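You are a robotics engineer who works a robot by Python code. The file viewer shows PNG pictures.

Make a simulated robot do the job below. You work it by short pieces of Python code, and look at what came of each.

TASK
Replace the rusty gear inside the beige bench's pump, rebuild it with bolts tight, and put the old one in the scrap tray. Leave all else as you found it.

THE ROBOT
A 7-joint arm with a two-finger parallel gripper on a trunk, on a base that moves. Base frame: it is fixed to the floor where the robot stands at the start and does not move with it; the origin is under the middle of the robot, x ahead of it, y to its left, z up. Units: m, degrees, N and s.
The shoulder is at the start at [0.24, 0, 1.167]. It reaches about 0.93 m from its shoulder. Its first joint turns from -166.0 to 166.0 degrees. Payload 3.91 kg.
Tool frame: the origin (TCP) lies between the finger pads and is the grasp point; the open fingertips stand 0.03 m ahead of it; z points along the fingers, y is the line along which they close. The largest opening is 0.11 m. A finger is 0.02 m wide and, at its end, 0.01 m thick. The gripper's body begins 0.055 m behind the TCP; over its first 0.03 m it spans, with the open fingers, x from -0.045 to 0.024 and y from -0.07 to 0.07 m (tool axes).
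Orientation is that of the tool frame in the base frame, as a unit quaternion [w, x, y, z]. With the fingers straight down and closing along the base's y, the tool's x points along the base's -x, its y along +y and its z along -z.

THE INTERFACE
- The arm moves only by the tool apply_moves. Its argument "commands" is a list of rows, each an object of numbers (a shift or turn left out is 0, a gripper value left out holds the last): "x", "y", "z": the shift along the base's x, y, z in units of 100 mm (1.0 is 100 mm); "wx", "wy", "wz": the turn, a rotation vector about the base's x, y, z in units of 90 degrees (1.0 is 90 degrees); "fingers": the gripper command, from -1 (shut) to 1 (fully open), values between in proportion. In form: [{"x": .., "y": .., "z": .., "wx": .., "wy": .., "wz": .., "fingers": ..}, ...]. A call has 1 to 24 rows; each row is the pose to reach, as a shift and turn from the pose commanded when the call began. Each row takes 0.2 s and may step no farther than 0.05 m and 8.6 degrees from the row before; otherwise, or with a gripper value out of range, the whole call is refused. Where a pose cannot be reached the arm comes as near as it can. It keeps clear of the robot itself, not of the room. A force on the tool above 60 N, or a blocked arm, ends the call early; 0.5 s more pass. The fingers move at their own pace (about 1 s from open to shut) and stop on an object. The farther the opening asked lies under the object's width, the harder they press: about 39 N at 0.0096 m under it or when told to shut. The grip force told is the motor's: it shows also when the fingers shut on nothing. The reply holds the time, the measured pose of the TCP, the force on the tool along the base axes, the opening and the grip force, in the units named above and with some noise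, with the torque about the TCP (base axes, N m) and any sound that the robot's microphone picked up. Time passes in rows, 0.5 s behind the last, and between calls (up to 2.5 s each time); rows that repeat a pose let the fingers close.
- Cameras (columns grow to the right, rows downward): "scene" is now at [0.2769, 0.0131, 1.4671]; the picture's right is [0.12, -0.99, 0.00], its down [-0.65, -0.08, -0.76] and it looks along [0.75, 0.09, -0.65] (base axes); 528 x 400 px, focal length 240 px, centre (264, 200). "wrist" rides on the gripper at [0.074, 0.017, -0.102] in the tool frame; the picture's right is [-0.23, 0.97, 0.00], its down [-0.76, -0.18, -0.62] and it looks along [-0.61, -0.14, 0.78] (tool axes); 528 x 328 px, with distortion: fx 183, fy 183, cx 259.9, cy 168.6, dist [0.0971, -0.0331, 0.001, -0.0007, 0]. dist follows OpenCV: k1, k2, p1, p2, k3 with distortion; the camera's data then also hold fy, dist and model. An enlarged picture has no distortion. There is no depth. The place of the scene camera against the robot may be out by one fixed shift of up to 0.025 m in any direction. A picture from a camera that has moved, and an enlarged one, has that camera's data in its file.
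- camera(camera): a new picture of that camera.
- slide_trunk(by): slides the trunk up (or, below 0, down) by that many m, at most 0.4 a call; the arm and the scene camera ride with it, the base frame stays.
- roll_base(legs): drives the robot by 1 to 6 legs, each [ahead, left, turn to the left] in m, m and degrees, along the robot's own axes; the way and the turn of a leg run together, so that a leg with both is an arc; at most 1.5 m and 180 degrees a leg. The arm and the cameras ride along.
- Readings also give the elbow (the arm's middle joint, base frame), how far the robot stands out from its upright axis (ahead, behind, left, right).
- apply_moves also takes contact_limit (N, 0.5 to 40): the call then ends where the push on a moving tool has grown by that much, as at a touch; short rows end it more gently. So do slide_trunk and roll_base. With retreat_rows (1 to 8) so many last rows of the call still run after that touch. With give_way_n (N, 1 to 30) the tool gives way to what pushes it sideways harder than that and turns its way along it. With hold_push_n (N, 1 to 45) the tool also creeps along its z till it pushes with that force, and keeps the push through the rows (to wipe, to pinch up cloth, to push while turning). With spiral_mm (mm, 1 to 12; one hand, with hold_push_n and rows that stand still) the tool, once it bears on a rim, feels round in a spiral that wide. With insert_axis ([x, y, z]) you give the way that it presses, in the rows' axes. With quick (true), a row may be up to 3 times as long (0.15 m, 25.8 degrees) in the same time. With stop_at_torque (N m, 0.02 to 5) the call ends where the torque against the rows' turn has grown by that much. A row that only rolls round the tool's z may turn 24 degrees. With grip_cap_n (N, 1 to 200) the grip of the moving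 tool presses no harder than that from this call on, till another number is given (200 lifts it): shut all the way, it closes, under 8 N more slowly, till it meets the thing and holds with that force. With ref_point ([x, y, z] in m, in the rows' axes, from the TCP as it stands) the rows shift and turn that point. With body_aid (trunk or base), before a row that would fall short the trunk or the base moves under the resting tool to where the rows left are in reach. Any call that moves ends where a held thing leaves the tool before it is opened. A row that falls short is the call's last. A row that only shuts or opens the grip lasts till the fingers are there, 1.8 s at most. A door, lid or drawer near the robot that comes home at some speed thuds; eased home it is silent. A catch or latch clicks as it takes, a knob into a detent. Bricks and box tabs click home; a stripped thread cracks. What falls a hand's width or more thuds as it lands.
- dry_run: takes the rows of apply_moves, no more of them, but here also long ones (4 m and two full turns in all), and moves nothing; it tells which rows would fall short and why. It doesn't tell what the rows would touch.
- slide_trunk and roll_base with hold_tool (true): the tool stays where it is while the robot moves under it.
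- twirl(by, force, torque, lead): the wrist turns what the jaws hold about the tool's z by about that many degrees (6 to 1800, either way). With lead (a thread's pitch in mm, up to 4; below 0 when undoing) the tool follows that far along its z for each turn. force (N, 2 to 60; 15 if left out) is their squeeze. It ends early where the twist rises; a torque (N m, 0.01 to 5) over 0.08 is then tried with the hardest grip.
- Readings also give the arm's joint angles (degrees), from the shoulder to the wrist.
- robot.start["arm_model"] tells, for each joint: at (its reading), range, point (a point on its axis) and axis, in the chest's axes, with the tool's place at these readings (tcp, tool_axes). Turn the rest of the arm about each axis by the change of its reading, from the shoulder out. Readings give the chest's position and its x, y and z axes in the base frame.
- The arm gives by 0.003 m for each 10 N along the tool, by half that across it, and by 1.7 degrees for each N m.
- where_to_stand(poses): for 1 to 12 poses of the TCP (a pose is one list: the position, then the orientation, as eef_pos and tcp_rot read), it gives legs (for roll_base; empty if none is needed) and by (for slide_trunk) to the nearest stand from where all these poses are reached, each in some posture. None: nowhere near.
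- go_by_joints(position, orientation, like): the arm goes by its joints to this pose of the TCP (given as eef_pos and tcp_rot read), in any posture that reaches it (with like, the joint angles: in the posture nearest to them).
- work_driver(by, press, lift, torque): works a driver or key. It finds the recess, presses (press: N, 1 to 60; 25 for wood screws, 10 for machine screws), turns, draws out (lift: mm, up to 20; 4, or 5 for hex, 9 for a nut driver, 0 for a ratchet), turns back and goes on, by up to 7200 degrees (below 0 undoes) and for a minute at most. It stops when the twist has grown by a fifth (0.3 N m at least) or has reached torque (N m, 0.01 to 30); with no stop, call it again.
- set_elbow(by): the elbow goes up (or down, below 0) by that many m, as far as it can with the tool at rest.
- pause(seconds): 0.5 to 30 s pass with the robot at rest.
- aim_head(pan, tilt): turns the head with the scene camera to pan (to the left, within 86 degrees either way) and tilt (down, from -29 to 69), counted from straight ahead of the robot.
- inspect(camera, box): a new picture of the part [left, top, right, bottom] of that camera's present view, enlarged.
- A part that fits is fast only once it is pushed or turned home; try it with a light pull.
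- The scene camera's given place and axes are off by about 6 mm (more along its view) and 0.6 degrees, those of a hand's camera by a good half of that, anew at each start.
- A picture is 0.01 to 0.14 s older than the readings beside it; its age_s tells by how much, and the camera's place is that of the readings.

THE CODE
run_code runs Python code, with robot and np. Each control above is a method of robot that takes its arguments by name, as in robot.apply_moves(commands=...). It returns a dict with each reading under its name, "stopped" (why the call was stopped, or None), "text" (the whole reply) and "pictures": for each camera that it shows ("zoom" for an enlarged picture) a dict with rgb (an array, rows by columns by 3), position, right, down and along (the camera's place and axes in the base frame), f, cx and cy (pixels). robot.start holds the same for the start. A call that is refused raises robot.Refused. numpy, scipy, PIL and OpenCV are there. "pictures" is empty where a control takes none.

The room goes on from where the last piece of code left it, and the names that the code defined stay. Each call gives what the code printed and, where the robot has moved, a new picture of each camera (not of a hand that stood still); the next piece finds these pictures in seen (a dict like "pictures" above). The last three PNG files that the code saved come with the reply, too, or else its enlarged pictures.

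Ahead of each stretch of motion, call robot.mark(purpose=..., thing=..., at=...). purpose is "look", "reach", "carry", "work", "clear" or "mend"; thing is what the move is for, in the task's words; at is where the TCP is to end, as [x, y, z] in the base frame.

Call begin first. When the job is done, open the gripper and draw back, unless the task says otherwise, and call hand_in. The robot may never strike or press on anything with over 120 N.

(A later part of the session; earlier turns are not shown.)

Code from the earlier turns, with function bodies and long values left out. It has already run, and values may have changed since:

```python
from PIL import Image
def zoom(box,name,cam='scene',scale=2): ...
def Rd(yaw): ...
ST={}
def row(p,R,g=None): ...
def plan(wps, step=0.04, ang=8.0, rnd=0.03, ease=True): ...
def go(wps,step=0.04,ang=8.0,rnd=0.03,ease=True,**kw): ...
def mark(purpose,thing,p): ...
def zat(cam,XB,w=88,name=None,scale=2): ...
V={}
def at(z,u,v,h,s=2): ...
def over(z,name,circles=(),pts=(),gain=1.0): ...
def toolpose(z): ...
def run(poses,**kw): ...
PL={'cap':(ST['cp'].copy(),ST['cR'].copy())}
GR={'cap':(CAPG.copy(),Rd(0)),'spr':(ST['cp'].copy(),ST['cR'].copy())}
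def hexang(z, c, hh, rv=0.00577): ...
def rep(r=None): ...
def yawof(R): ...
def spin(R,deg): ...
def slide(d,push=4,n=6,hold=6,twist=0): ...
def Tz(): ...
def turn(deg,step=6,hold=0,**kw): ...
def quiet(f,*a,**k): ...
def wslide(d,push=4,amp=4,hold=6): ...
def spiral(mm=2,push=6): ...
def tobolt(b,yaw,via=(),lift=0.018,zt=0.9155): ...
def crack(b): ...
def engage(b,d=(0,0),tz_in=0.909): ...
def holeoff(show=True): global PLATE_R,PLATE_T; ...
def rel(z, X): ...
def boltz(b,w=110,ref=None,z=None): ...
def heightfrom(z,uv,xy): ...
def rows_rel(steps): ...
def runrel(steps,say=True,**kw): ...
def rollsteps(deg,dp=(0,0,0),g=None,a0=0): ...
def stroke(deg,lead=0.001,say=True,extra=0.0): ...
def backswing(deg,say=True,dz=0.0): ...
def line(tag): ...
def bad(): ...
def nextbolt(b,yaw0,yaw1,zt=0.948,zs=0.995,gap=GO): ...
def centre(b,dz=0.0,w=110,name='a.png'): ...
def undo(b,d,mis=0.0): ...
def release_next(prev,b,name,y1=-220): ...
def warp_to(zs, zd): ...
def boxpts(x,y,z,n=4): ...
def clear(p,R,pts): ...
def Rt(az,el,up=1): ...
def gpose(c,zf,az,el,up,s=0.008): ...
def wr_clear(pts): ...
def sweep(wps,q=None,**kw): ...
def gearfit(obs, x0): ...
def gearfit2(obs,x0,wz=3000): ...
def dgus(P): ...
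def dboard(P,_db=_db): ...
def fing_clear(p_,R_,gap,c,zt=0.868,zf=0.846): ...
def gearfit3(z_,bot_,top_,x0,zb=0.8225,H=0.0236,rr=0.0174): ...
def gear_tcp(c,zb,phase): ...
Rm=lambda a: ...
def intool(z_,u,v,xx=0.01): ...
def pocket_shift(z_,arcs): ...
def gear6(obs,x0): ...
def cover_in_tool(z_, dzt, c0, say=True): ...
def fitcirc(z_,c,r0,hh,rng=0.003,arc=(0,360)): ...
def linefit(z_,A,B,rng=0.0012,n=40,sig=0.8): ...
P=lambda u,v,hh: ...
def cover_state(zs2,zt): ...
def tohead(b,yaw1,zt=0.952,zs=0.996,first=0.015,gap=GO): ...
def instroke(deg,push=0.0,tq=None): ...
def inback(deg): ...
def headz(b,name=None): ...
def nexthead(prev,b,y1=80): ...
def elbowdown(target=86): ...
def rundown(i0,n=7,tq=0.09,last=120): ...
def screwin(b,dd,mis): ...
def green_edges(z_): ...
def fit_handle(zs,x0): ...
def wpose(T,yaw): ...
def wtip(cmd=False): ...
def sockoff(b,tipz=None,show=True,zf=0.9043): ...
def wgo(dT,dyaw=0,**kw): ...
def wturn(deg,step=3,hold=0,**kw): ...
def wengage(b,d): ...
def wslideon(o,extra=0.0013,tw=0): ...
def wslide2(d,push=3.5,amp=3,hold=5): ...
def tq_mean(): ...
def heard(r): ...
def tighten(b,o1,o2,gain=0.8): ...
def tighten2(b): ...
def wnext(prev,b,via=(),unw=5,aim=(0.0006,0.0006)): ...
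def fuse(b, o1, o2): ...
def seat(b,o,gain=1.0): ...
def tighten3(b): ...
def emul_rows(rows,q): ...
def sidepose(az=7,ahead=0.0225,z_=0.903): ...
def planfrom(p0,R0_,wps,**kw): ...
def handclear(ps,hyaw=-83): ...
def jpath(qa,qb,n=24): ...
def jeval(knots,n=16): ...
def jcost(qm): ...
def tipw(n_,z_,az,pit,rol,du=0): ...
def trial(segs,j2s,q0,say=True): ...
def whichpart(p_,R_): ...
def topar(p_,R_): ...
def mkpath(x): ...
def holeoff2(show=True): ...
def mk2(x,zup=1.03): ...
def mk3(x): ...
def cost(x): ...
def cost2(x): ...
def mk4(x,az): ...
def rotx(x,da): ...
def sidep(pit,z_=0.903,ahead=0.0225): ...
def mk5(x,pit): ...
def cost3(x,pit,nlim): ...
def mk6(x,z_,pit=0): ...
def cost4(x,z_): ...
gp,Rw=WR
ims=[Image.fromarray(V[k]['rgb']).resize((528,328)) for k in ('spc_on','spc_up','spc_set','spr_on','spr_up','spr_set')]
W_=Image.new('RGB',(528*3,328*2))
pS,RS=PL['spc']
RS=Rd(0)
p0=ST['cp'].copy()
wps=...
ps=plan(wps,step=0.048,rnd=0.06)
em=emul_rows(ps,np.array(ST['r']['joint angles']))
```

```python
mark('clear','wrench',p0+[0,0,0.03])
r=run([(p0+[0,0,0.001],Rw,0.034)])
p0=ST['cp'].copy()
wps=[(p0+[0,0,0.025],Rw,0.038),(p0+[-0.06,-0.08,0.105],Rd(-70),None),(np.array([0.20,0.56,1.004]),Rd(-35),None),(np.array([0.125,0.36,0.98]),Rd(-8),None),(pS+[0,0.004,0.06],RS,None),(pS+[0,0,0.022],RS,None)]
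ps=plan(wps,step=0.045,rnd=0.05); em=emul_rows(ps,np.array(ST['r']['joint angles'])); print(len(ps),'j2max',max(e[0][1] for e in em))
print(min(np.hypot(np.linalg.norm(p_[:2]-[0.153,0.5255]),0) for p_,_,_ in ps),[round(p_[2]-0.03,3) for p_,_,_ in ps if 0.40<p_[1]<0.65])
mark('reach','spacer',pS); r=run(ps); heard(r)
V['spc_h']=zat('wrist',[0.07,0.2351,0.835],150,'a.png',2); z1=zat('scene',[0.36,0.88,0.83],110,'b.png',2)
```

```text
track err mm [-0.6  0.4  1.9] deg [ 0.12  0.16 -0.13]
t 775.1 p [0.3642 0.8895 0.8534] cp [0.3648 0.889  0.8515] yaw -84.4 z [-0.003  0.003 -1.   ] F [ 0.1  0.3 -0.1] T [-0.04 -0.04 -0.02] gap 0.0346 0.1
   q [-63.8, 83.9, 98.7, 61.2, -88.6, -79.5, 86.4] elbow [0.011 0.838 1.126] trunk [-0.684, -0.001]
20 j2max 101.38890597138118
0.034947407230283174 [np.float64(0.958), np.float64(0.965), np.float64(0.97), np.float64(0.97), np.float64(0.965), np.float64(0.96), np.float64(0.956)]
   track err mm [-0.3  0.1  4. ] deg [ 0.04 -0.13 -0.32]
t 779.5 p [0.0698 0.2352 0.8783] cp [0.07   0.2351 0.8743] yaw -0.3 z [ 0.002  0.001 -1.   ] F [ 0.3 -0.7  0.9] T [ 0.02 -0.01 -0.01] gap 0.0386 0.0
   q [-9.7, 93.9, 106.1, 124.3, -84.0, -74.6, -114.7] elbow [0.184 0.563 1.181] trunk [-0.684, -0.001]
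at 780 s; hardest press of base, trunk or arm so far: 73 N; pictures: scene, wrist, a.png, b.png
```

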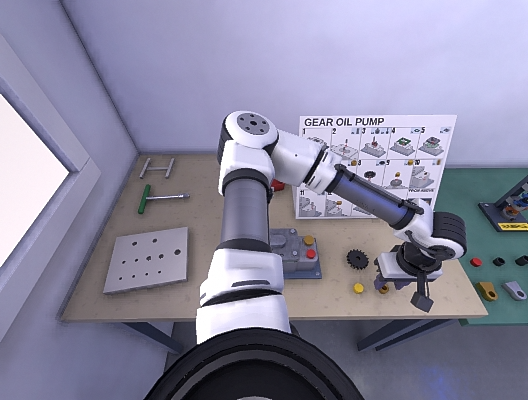

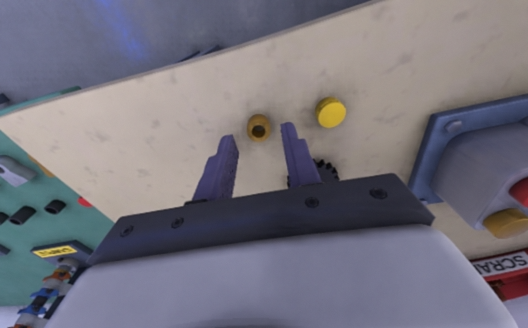

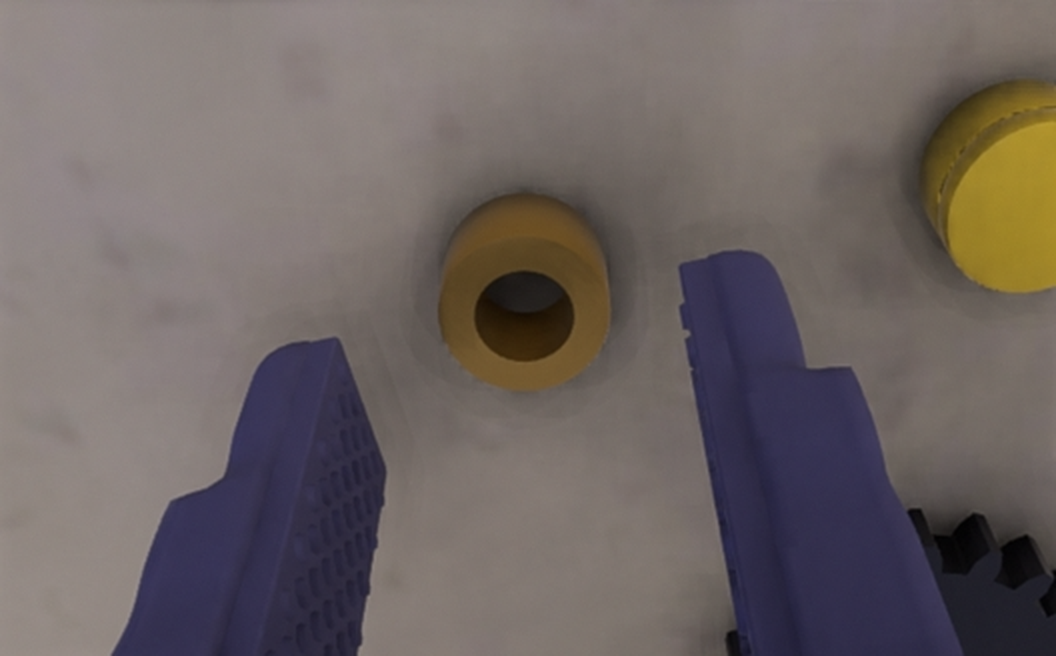

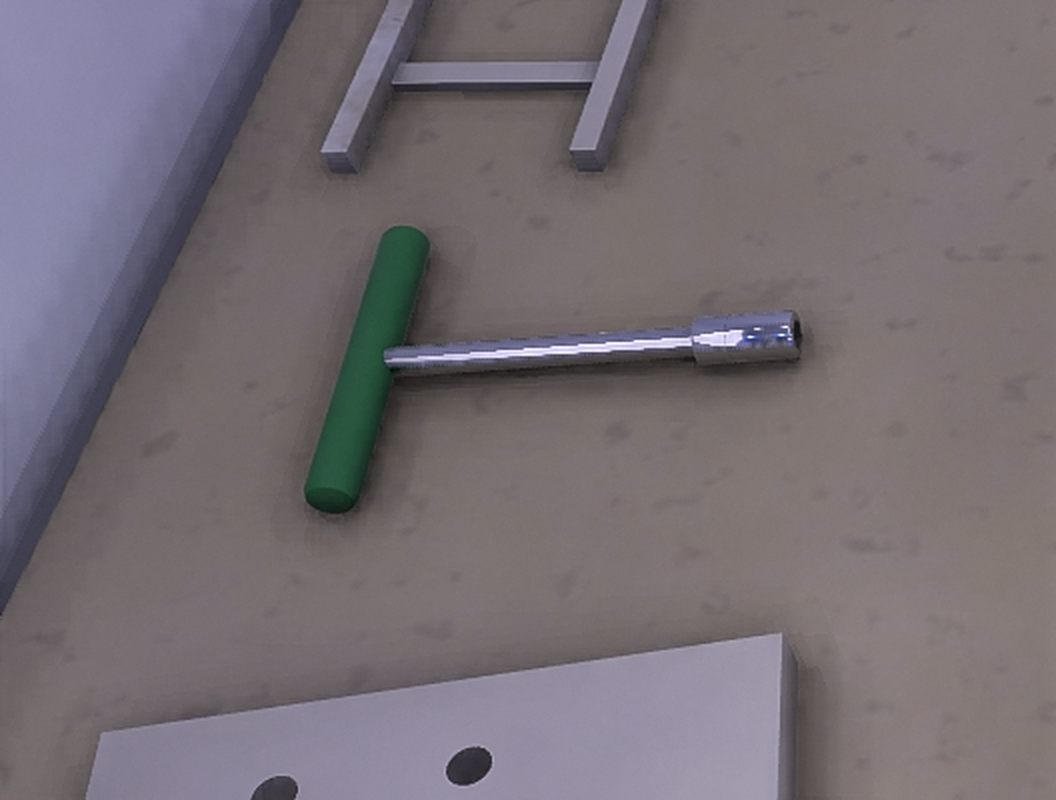

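```python
for k in ('spc_on','spc_up','spc_set','spc_h','spr_on','spr_up','spr_set','cap_set','w4_a'):
    z=V[k]; print(k,z['rgb'].shape,toolpose(z)[0].round(4),z.get('tcp'))
```

```text
spc_on (328, 528, 3) [0.1526 0.5251 0.9541] [0.1529 0.5246 0.9543]
spc_up (328, 528, 3) [0.154  0.5244 0.9986] [0.1534 0.5249 0.9982]
spc_set (328, 528, 3) [0.0685 0.2363 0.8522] [0.0686 0.2364 0.8523]
spc_h (328, 528, 3) [0.0703 0.2362 0.8789] [0.0698 0.2352 0.8783]
spr_on (328, 528, 3) [0.1526 0.526  0.9688] [0.1532 0.5259 0.9691]
spr_up (328, 528, 3) [0.1531 0.5259 0.997 ] [0.1537 0.5254 0.9977]
spr_set (328, 528, 3) [0.1502 0.2798 0.8536] [0.1501 0.2804 0.8533]
cap_set (328, 528, 3) [0.0701 0.2978 0.8542] [0.0703 0.2979 0.8534]
w4_a (328, 528, 3) [0.1542 0.5244 1.0103] [0.1541 0.5241 1.0105]
at 780 s; hardest press of base, trunk or arm so far: 73 N; pictures: none, as the robot has not moved
```

```python
z=V['spc_h']; c0=at(z,524,315,0.8365)
ci,ri,e=fitcirc(z,c0,0.0063,0.8365,rng=0.0015); co,ro,e2=fitcirc(z,c0,0.011,0.8365,rng=0.0015)
print('now',ci,ri,e,co,ro,e2,'rel',rel(z,ci))
z=V['spc_set']; c0=at(z,2*(1313-1056),2*164,0.8365); ci2,ri,e=fitcirc(z,c0,0.0063,0.8365,rng=0.0015); print('set',ci2,ri,e,'rel',rel(z,ci2))
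z=V['spc_up']; p_,R_=toolpose(z); h=p_[2]-(0.9543-0.936); c0=at(z,2*(780-528),2*203,h); c3,r3,e=fitcirc(z,c0,0.0063,h,rng=0.0015); print('up',c3,r3,e,'rel',rel(z,c3))
cb,rb,e=fitcirc(z,at(z,2*(790-528),2*95,0.922),0.006,0.922,rng=0.0012,arc=(100,260)); print('shaft foot',cb,rb,e,rel(z,cb))
over(z,'a.png',circles=[(c3,r3),(cb,rb)],gain=1.5)
z=V['spc_on']; c0=at(z,2*253,2*197,0.958); c4,r4,e=fitcirc(z,c0,0.0045,0.958,rng=0.001); print('on: shaft top',c4,r4,e,rel(z,c4))
over(z,'b.png',circles=[(c4,r4),(c4-[0,0,0.0015],0.006)],gain=1.5)
```

```text
now [0.0695 0.2364 0.8365] 0.006201742668619603 1.3894285816119678e-06 [0.0694 0.2363 0.8365] 0.010582165589975849 4.3535017996609285e-05 rel [-0.0009  0.0002]
set [0.0661 0.2368 0.8365] 0.0061206256762953645 3.242050674633155e-06 rel [-0.0024  0.0005]
up [0.153  0.5245 0.9803] 0.006280334549750644 2.2784938493488073e-05 rel [-0.001   0.0001]
shaft foot [0.1542 0.5261 0.922 ] 0.006502992676836718 2.1736285061842234e-05 [0.0001 0.0018]
on: shaft top [0.1492 0.5261 0.958 ] 0.005707936756150605 5.276250299906559e-05 [-0.0033  0.001 ]
at 780 s; hardest press of base, trunk or arm so far: 73 N; pictures: a.png, b.png
```

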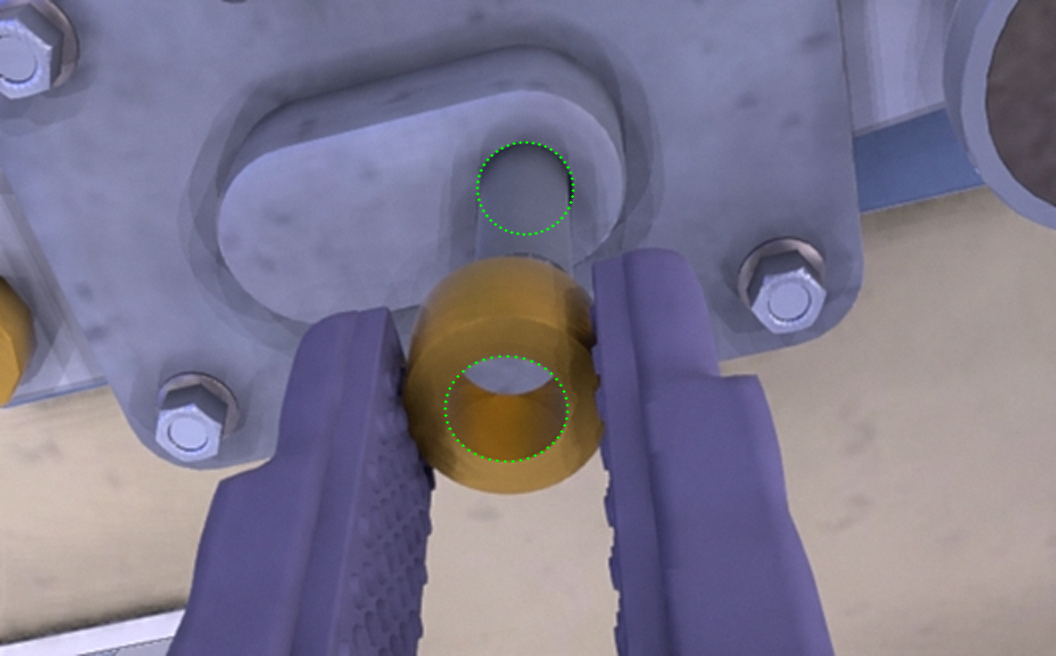

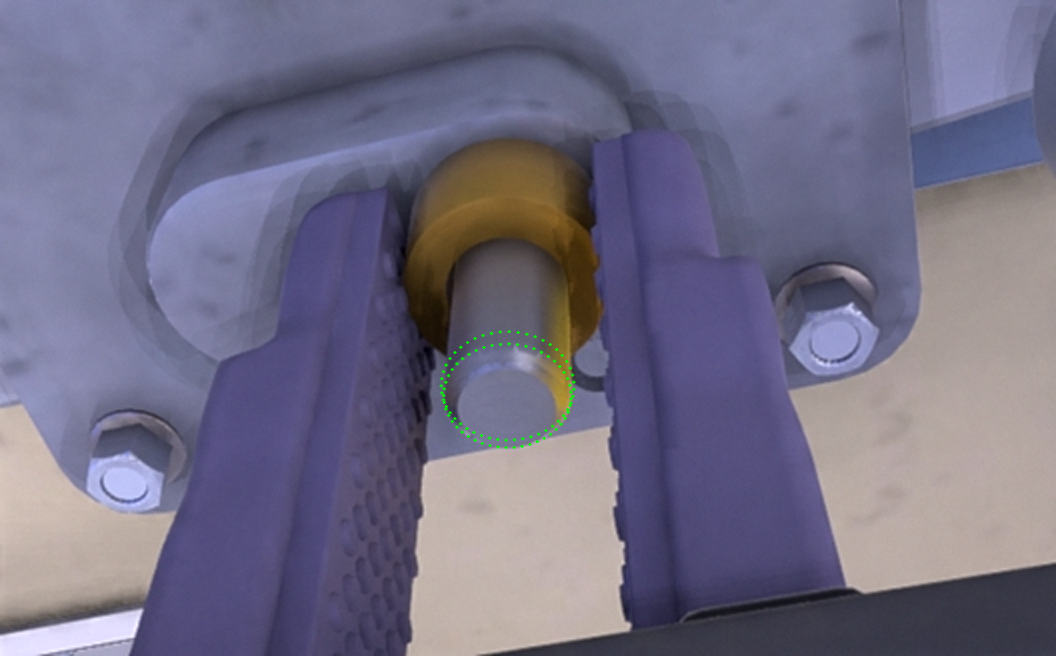

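```python
ST['cp']=ST['p'].copy(); ST['K']=0.25
p1=np.r_[ST['p'][:2]+[0,0.0],0.8528]
r=run([(p1+[0,0,0.012],RS,0.034),(p1+[0,0,0.003],RS,0.032),(p1,RS,0.030),(p1,RS,0.0)]); heard(r)
V['spc_g']=zat('wrist',[0.07,0.2351,0.83],110,'a.png',2)
```

```text
track err mm [-0.7  1.  -2.2] deg [ 0.18 -0.03 -0.36]
t 780.9 p [0.0691 0.2363 0.8506] cp [0.0696 0.2355 0.8523] yaw -0.4 z [ 0.001  0.003 -1.   ] F [-0.3  0.2  0.7] T [-0.01 -0.    0.  ] gap 0.0206 38.7
   q [-9.1, 91.4, 109.1, 123.0, -80.6, -73.4, -114.8] elbow [0.182 0.558 1.167] trunk [-0.684, -0.001]
at 781 s; hardest press of base, trunk or arm so far: 73 N; pictures: scene, wrist, a.png
```

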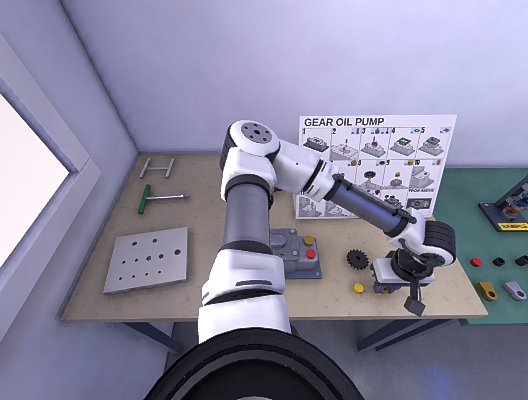

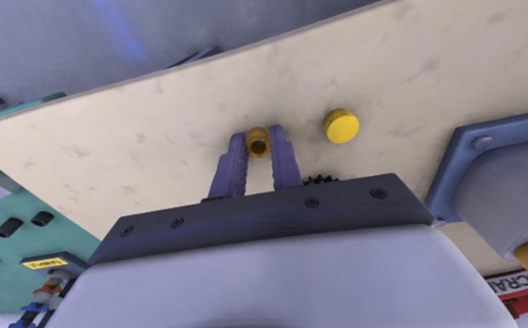

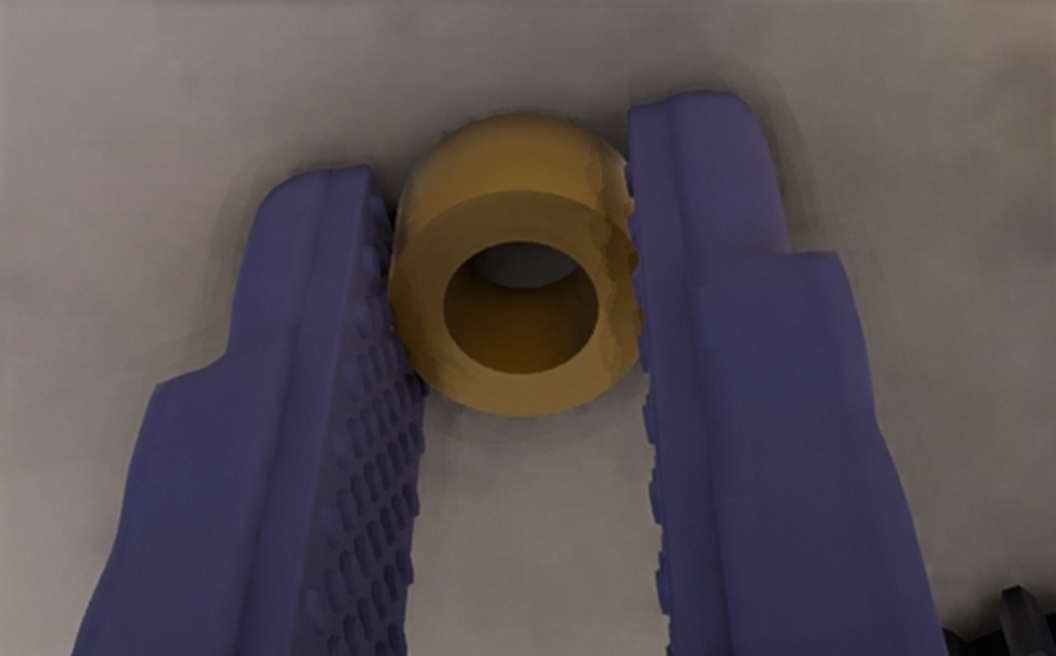

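```python
z=V['spc_g']; p_,R_=toolpose(z)
for d_ in (0.015,0.017,0.019):
    h=p_[2]-d_; c3,r3,e=fitcirc(z,at(z,521,308,h),0.0062,h,rng=0.001); print(d_,r3,rel(z,c3))
SH=np.array([0.153,0.5255])
p0=ST['cp'].copy(); pH=np.r_[SH,0.999]
wps=[(p0+[0,0,0.04],RS,None),(np.array([0.125,0.38,0.995]),RS,None),(np.r_[SH+[0,-0.02],1.004],RS,None),(pH,RS,None)]
mark('carry','spacer',np.r_[SH,0.953]); r=go(wps,rnd=0.05); heard(r)
V['spc_v']=zat('wrist',np.r_[SH,0.95],130,'a.png',2); V['spc_vs']=zat('scene',np.r_[SH,0.95],60,'b.png',2)
```

```text
0.015 0.00615406965643044 [-0.0017  0.0004]
0.017 0.006255853998011837 [-0.0005  0.0001]
0.019 0.0063585987430959615 [ 0.0007 -0.0002]
   track err mm [-0.1  1.3 -2.2] deg [-0.04 -0.    0.1 ]
t 783.6 p [0.1529 0.5268 0.9968] cp [0.153  0.5258 0.9984] yaw 0.1 z [ 0.    -0.001 -1.   ] F [ 0.4 -0.8 -0.6] T [ 0.01  0.02 -0.01] gap 0.0206 38.5
   q [-67.3, 101.9, 88.5, 136.5, -99.4, -82.4, -69.0] elbow [-0.009  0.849  1.243] trunk [-0.684, -0.001]
at 784 s; hardest press of base, trunk or arm so far: 73 N; pictures: scene, wrist, a.png, b.png
```

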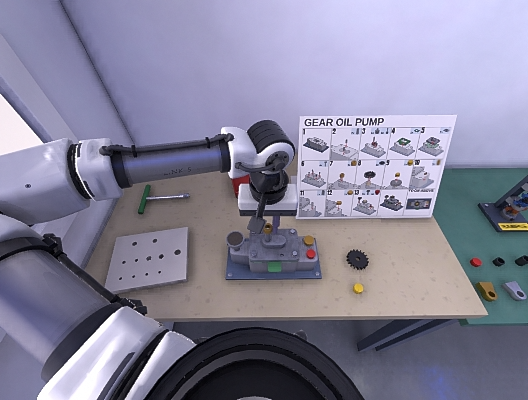

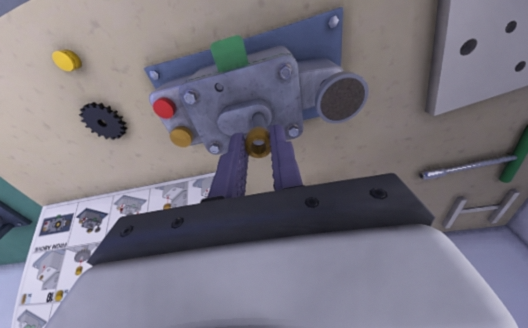

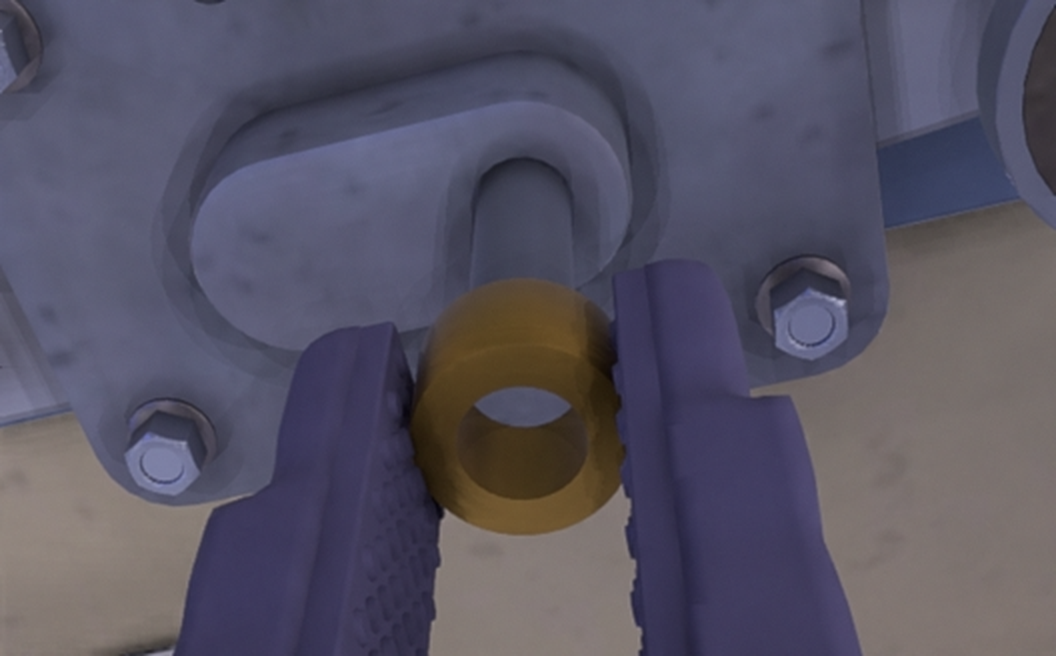

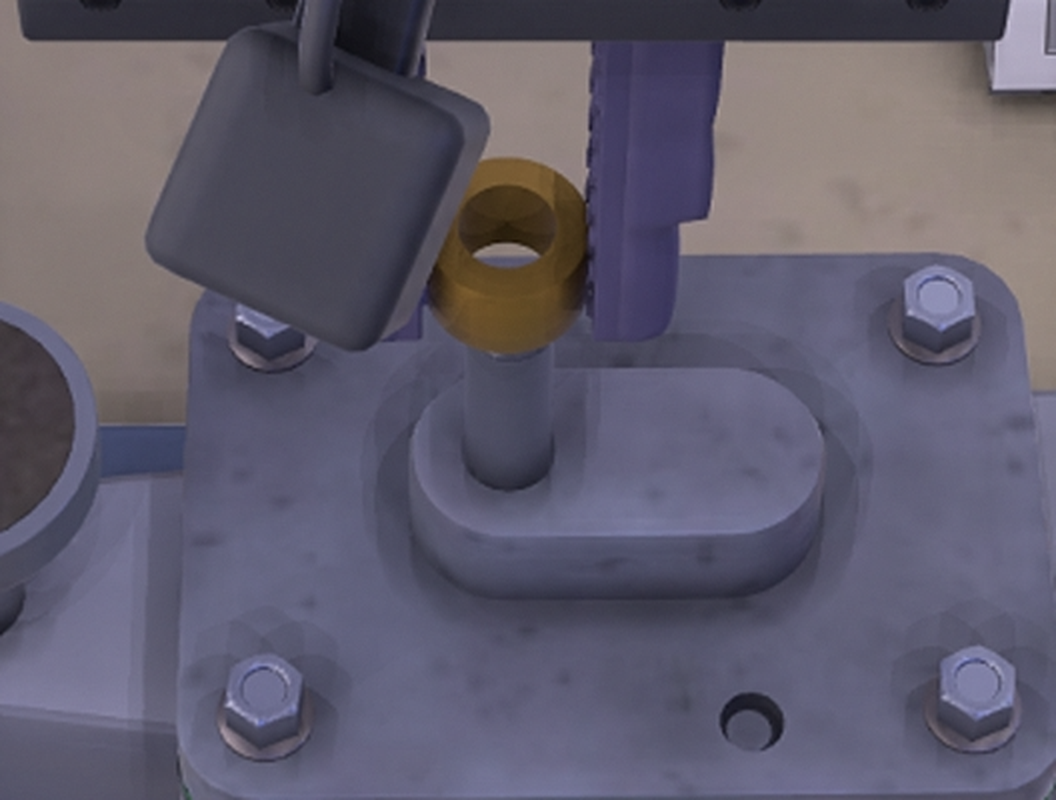

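```python
z=V['spc_v']; p_,R_=toolpose(z); h=p_[2]-0.017
c3,r3,e=fitcirc(z,at(z,522,442,h),0.0062,h,rng=0.001)
cb,rb,e2=fitcirc(z,at(z,522,208,0.922),0.0064,0.922,rng=0.001,arc=(100,260)); print('wrist',c3,r3,cb,rb,'off',((c3-cb)[:2]*1e3).round(2),p_)
over(z,'a.png',circles=[(c3,r3),(cb,rb)],gain=1.5)
z=V['spc_vs']; hs=ST['p'][2]-0.017
c5,r5,e=fitcirc(z,at(z,507,227,hs),0.0062,hs,rng=0.001); c6,r6,e2=fitcirc(z,at(z,508,450,0.922),0.0064,0.922,rng=0.001,arc=(100,260)); print('scene',c5,r5,c6,r6,'off',((c5-c6)[:2]*1e3).round(2))
over(z,'b.png',circles=[(c5,r5),(c6,r6)],gain=1.5)
```

```text
wrist [0.1515 0.5266 0.9794] 0.006282789458379012 [0.1523 0.5259 0.922 ] 0.0065305133437755306 off [-0.79  0.7 ] [0.1521 0.5265 0.9964]
scene [0.1539 0.5274 0.9798] 0.006357077297835617 [0.1546 0.5265 0.922 ] 0.006675810567219834 off [-0.76  0.94]
at 784 s; hardest press of base, trunk or arm so far: 73 N; pictures: a.png, b.png
```

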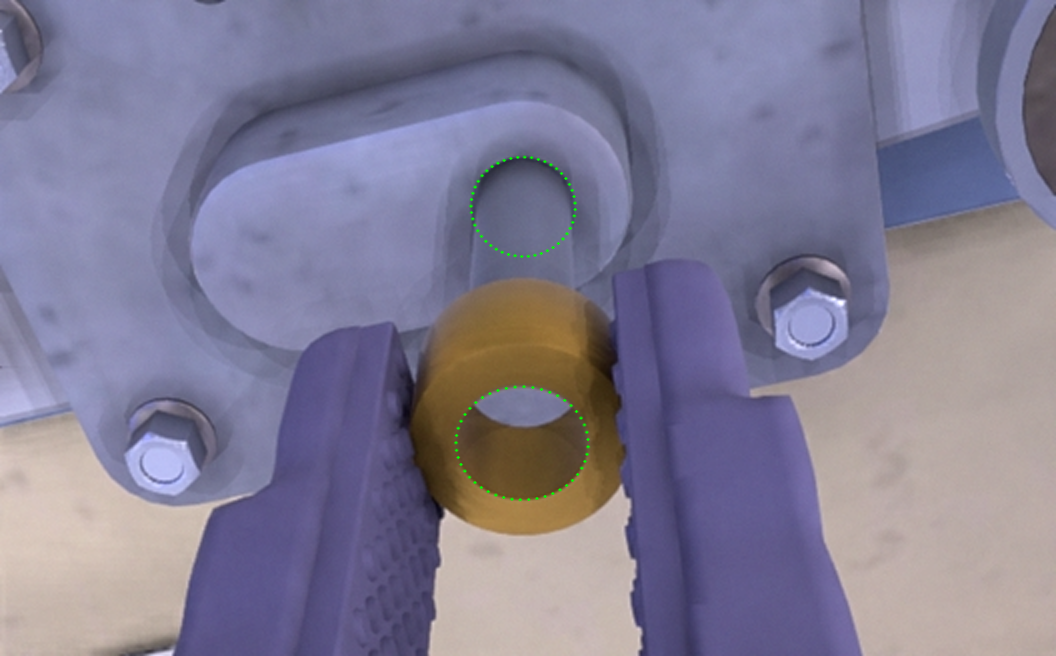

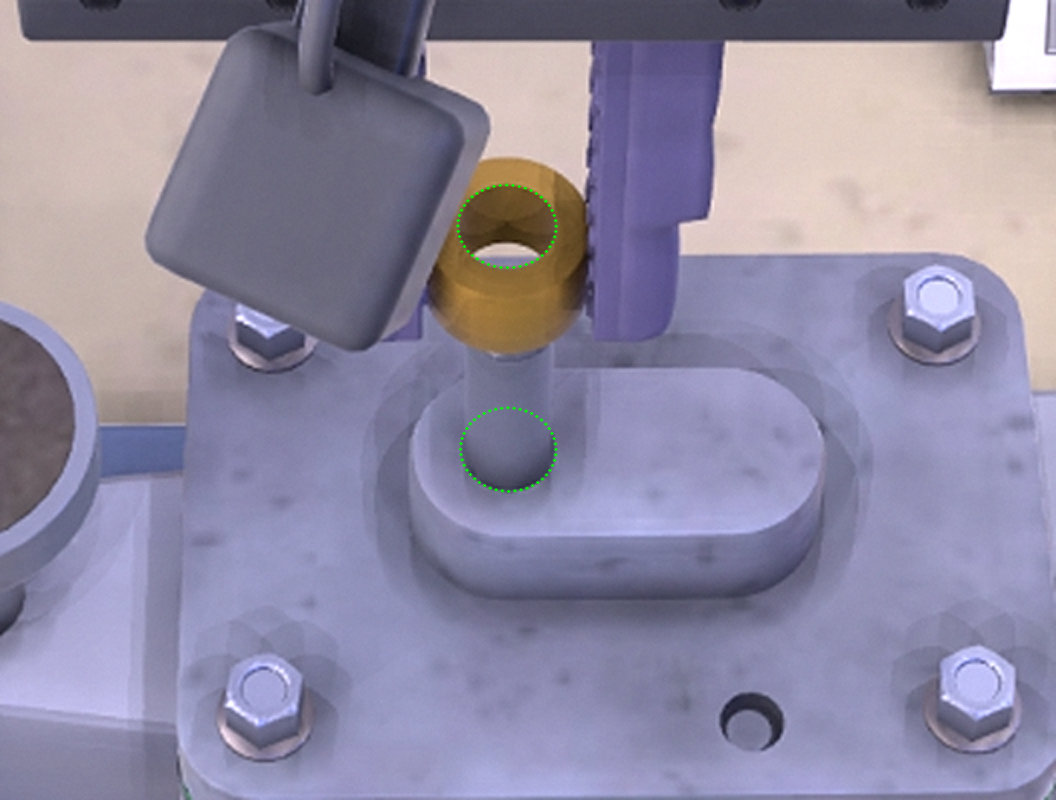

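```python
p0=ST['cp']+[0.0006,-0.0008,0]
r=run([(np.r_[p0[:2],zz],RS,None) for zz in (0.993,0.989,0.985,0.980,0.974,0.968,0.962,0.957,0.954,0.952,0.950,0.948)],contact_limit=6); heard(r)
z2=zat('wrist',np.r_[SH,0.94],130,'a.png',2)
```

```text
t 786.6 p [0.1531 0.526  0.953 ] cp [0.1535 0.5251 0.953 ] yaw 0.1 z [ 0.002  0.    -1.   ] F [-0.1  0.2  1. ] T [ 0.01 -0.02  0.  ] gap 0.0206 38.9
   q [-65.9, 99.4, 95.6, 136.8, -92.4, -79.3, -70.4] elbow [-0.     0.848  1.223] trunk [-0.682, 0.0]
   >> stopped in row 12: the force on the tool changed by as much as was asked; the commanded pose now lies on the row's line, as far along as the tool got
at 787 s; hardest press of base, trunk or arm so far: 73 N; pictures: scene, wrist, a.png
```

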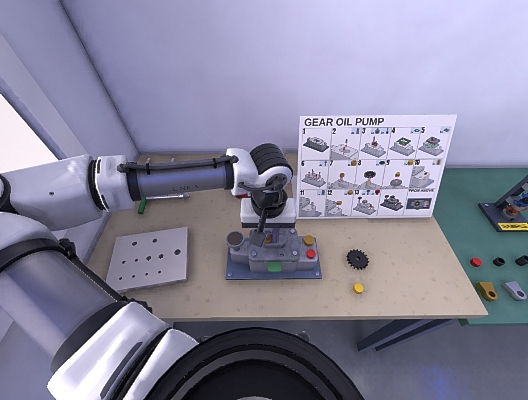

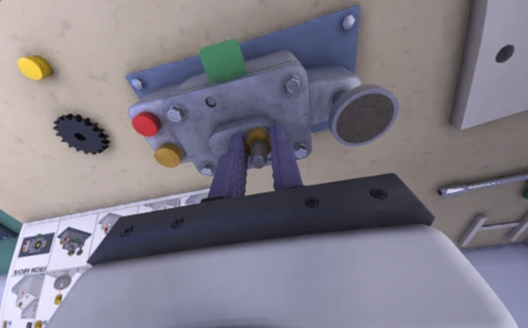

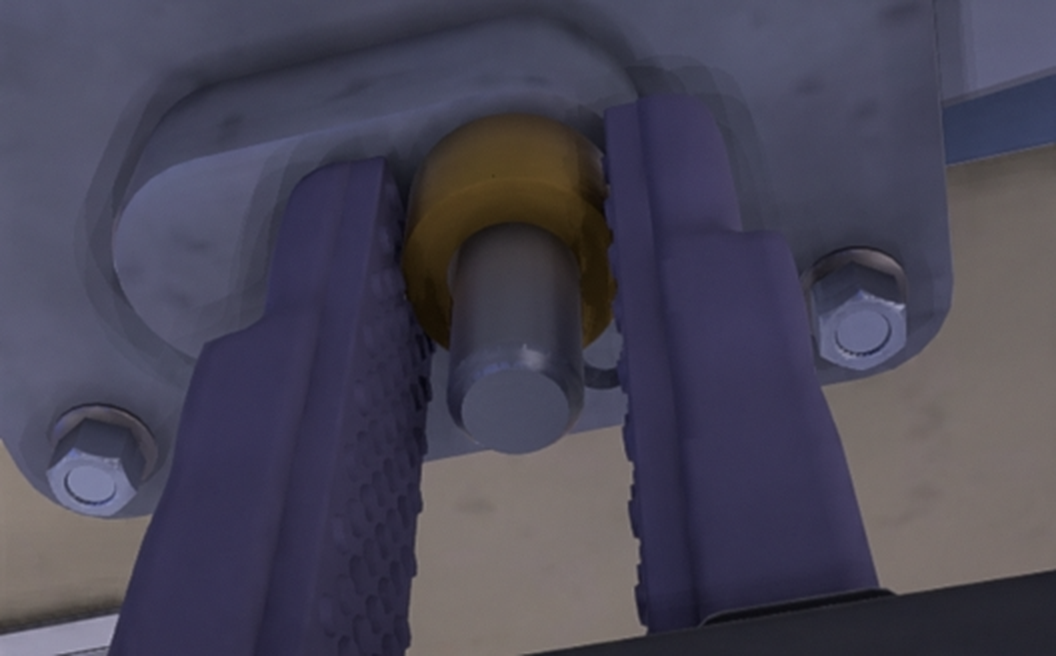

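```python
p0=ST['cp'].copy(); mark('clear','spacer',p0+[0,0,0.045])
r=run([(p0,RS,0.036)])
p0=ST['cp'].copy(); pP,RP=PL['spr']; RP=Rd(11)
wps=[(p0+[0,0,0.052],RS,0.05),(np.array([0.152,0.36,0.985]),Rd(7),0.072),(pP+[0,0,0.06],RP,None),(pP+[0,0,0.022],RP,None)]
ps=plan(wps,rnd=0.02); print([(round(p_[1],3),round(p_[2]-0.03,3)) for p_,_,_ in ps])
mark('reach','sprocket',pP); r=run(ps); heard(r)
V['spr_h']=zat('wrist',[0.15,0.28,0.83],190,'a.png',2); z1=zat('scene',np.r_[SH,0.94],60,'b.png',2)
```

```text
track err mm [-0.4  0.6  0.8] deg [ 0.04 -0.1   0.13]
t 788.0 p [0.1532 0.5257 0.9538] cp [0.1534 0.5252 0.9532] yaw 0.1 z [ 0.002  0.001 -1.   ] F [-0.6  0.2  0.3] T [ 0.   -0.01 -0.01] gap 0.0361 0.1
   q [-65.9, 99.5, 95.5, 136.8, -92.5, -79.4, -70.4] elbow [-0.     0.848  1.223] trunk [-0.682, 0.0]
   >> mean force: [0.06, 0.37, 0.28]
[(np.float64(0.525), np.float64(0.947)), (np.float64(0.506), np.float64(0.973)), (np.float64(0.467), np.float64(0.968)), (np.float64(0.429), np.float64(0.963)), (np.float64(0.39), np.float64(0.959)), (np.float64(0.353), np.float64(0.948)), (np.float64(0.323), np.float64(0.922)), (np.float64(0.294), np.float64(0.896)), (np.float64(0.28), np.float64(0.861)), (np.float64(0.28), np.float64(0.845))]
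   track err mm [-2.2 -0.3  0.5] deg [ 0.   -0.24 -0.28]
t 790.5 p [0.1479 0.2797 0.8758] cp [0.1495 0.2799 0.8755] yaw 10.7 z [ 0.004  0.    -1.   ] F [ 0.7 -0.2 -0.4] T [-0.01 -0.   -0.02] gap 0.0719 0.2
   q [-19.5, 94.2, 106.8, 119.4, -85.2, -73.3, -110.9] elbow [0.173 0.627 1.183] trunk [-0.682, 0.0]
at 790 s; hardest press of base, trunk or arm so far: 73 N; pictures: scene, wrist, a.png, b.png
```

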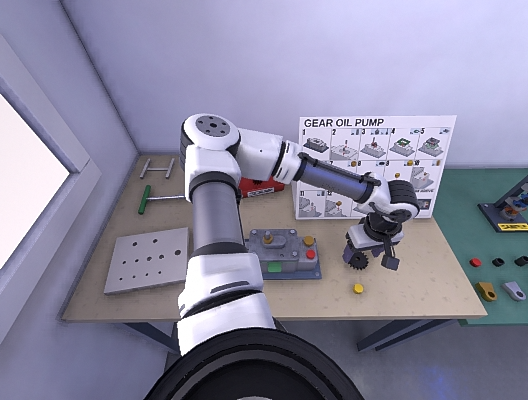

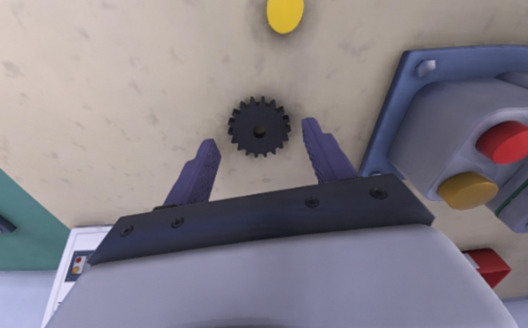

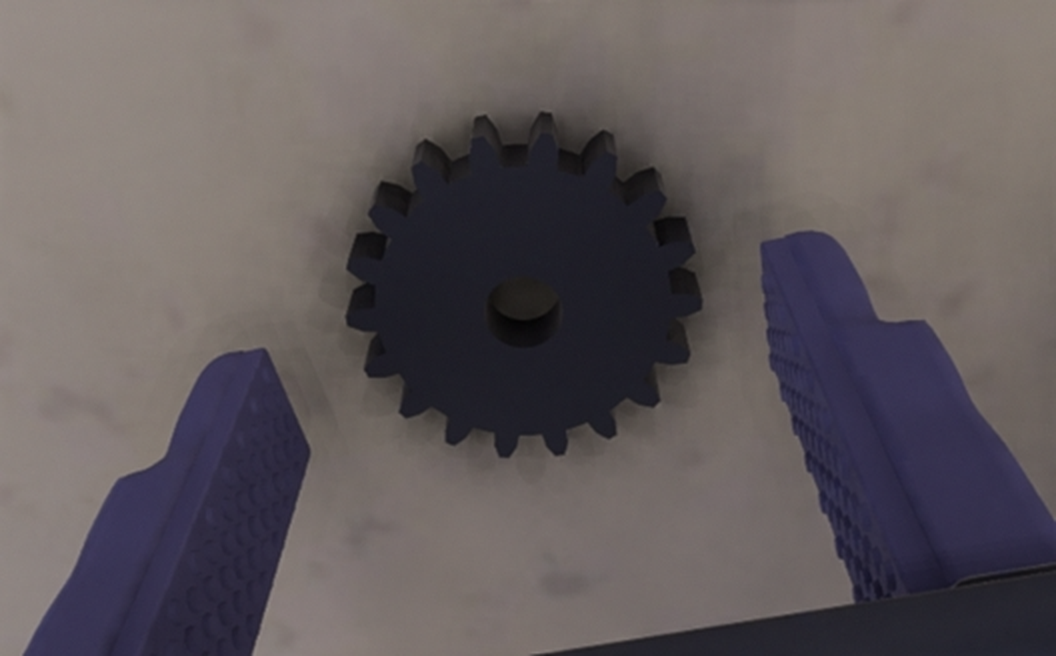

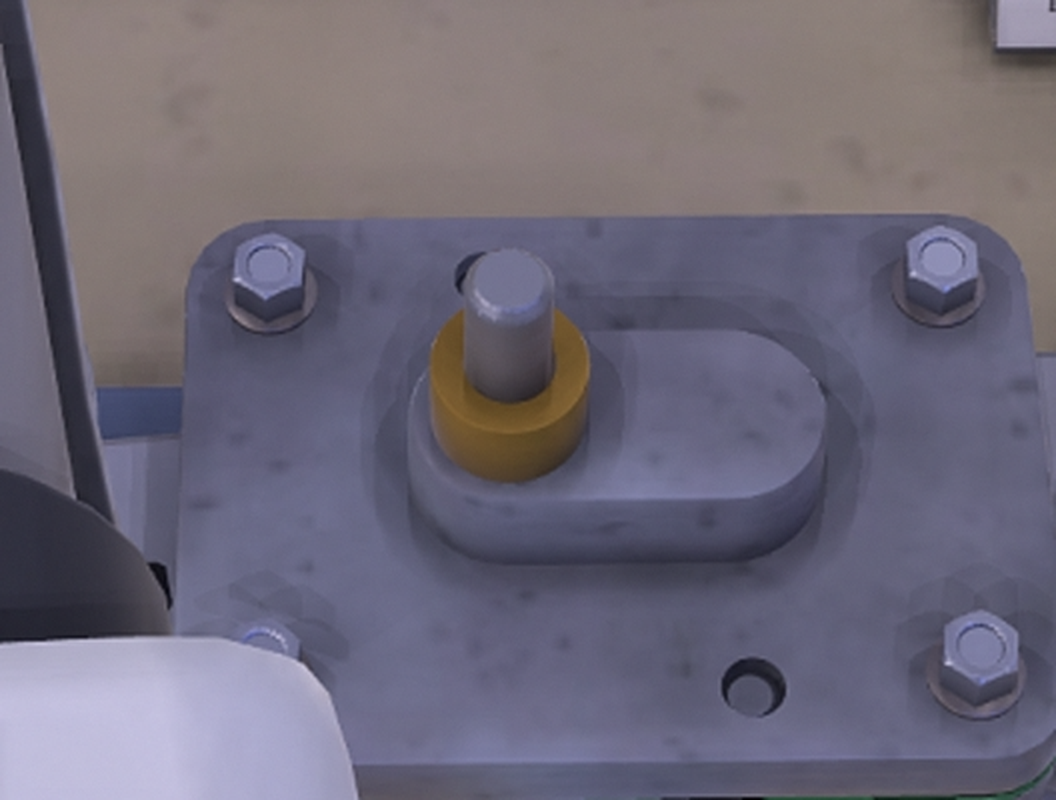

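```python
z=V['spr_h']
for h in (0.827,0.829,0.831):
    ci,ri,e=fitcirc(z,at(z,524,312,h),0.0062,h,rng=0.001); print(h,ci,ri,rel(z,ci))
z=V['spr_set']
for h in (0.827,0.829,0.831):
    ci,ri,e=fitcirc(z,at(z,2*(1312-1056),2*(486-328),h),0.0062,h,rng=0.001); print('set',h,ci,ri,rel(z,ci))
```

```text
0.827 [0.1507 0.2807 0.827 ] 0.006371940620058795 [0.0028 0.0004]
0.829 [0.1497 0.2807 0.829 ] 0.006287508029772072 [0.0018 0.0004]
0.831 [0.1487 0.2808 0.831 ] 0.006204623721881623 [0.0008 0.0005]
set 0.827 [0.1515 0.2796 0.827 ] 0.006390504927239494 [ 0.0014 -0.0001]
set 0.829 [0.1504 0.2797 0.829 ] 0.006292511774509229 [ 0.0002 -0.0001]
set 0.831 [0.1492 0.2797 0.831 ] 0.00619443028211381 [-0.001 -0.   ]
at 790 s; hardest press of base, trunk or arm so far: 73 N; pictures: none, as the robot has not moved
```

```python
p1=np.r_[ST['cp'][:2]+[0.0015,0.0004],0.8528]
r=run([(p1+[0,0,0.012],RP,0.068),(p1+[0,0,0.003],RP,0.066),(p1,RP,0.064),(p1,RP,0.0)]); heard(r)
V['spr_g']=z=zat('wrist',[0.15,0.28,0.83],190,'a.png',2)
p_,R_=toolpose(z); ci,ri,e=fitcirc(z,np.r_[p_[:2],0.829],0.0063,0.829,rng=0.002); print(ci,ri,rel(z,ci),p_)
```

```text
track err mm [-0.6  0.4 -0.4] deg [-0.04 -0.27 -0.34]
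t 792.3 p [0.1505 0.2807 0.8524] cp [0.1509 0.2804 0.8527] yaw 10.7 z [ 0.005 -0.001 -1.   ] F [ 0.2 -0.1 -1.1] T [-0.02  0.02  0.02] gap 0.0553 38.8
   q [-19.3, 92.1, 109.0, 118.2, -82.5, -72.2, -110.6] elbow [0.172 0.624 1.171] trunk [-0.682, 0.0]
[0.1481 0.2803 0.829 ] 0.006267694085374431 [-0.0012 -0.0001] [0.1492 0.2805 0.8524]
at 792 s; hardest press of base, trunk or arm so far: 73 N; pictures: scene, wrist, a.png
```

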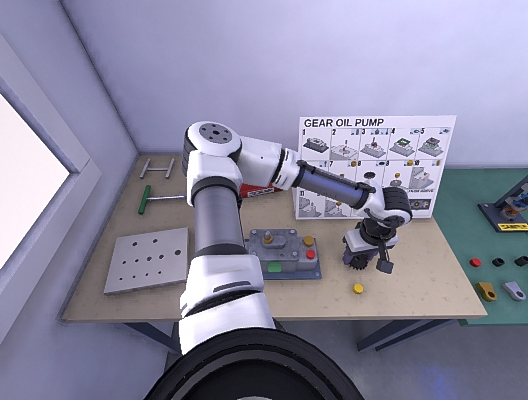

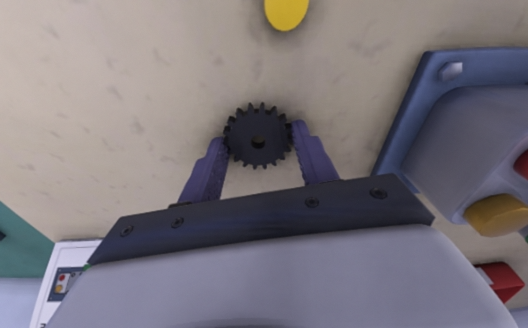

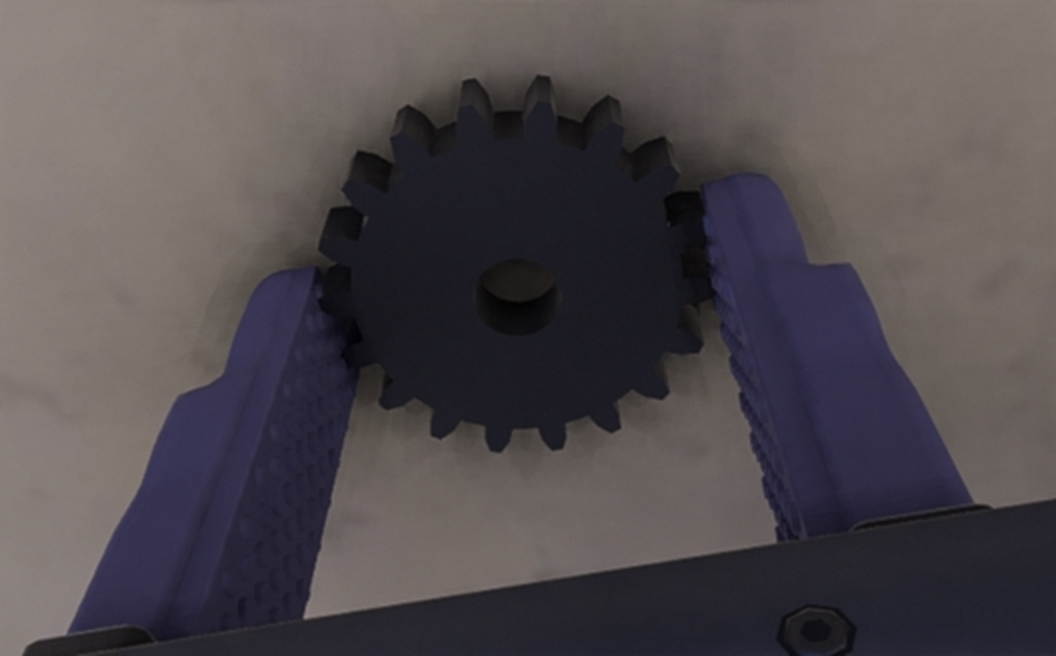

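```python
p0=ST['cp'].copy(); pH=np.r_[SH+[0.0012,-0.0008],1.0]
wps=[(p0+[0,0,0.04],RP,None),(np.array([0.152,0.38,0.998]),RP,None),(np.r_[pH[:2]+[0,-0.02],1.006],RP,None),(pH,RP,None)]
mark('carry','sprocket',np.r_[SH,0.9685]); r=go(wps,rnd=0.05); heard(r)
V['spr_v']=zat('wrist',np.r_[SH,0.96],160,'a.png',2); V['spr_vs']=zat('scene',np.r_[SH,0.955],60,'b.png',2)
```

```text
track err mm [2.5 1.3 0.7] deg [-0.13  0.18  0.27]
t 794.7 p [0.1567 0.526  1.0007] cp [0.1548 0.525  1.0002] yaw 11.3 z [-0.003 -0.002 -1.   ] F [ 0.5  0.2 -2.7] T [ 0.    0.   -0.02] gap 0.0553 38.6
   q [-66.9, 102.9, 88.5, 135.7, -100.4, -81.8, -79.6] elbow [-0.005  0.844  1.252] trunk [-0.682, 0.0]
at 795 s; hardest press of base, trunk or arm so far: 73 N; pictures: scene, wrist, a.png, b.png
```

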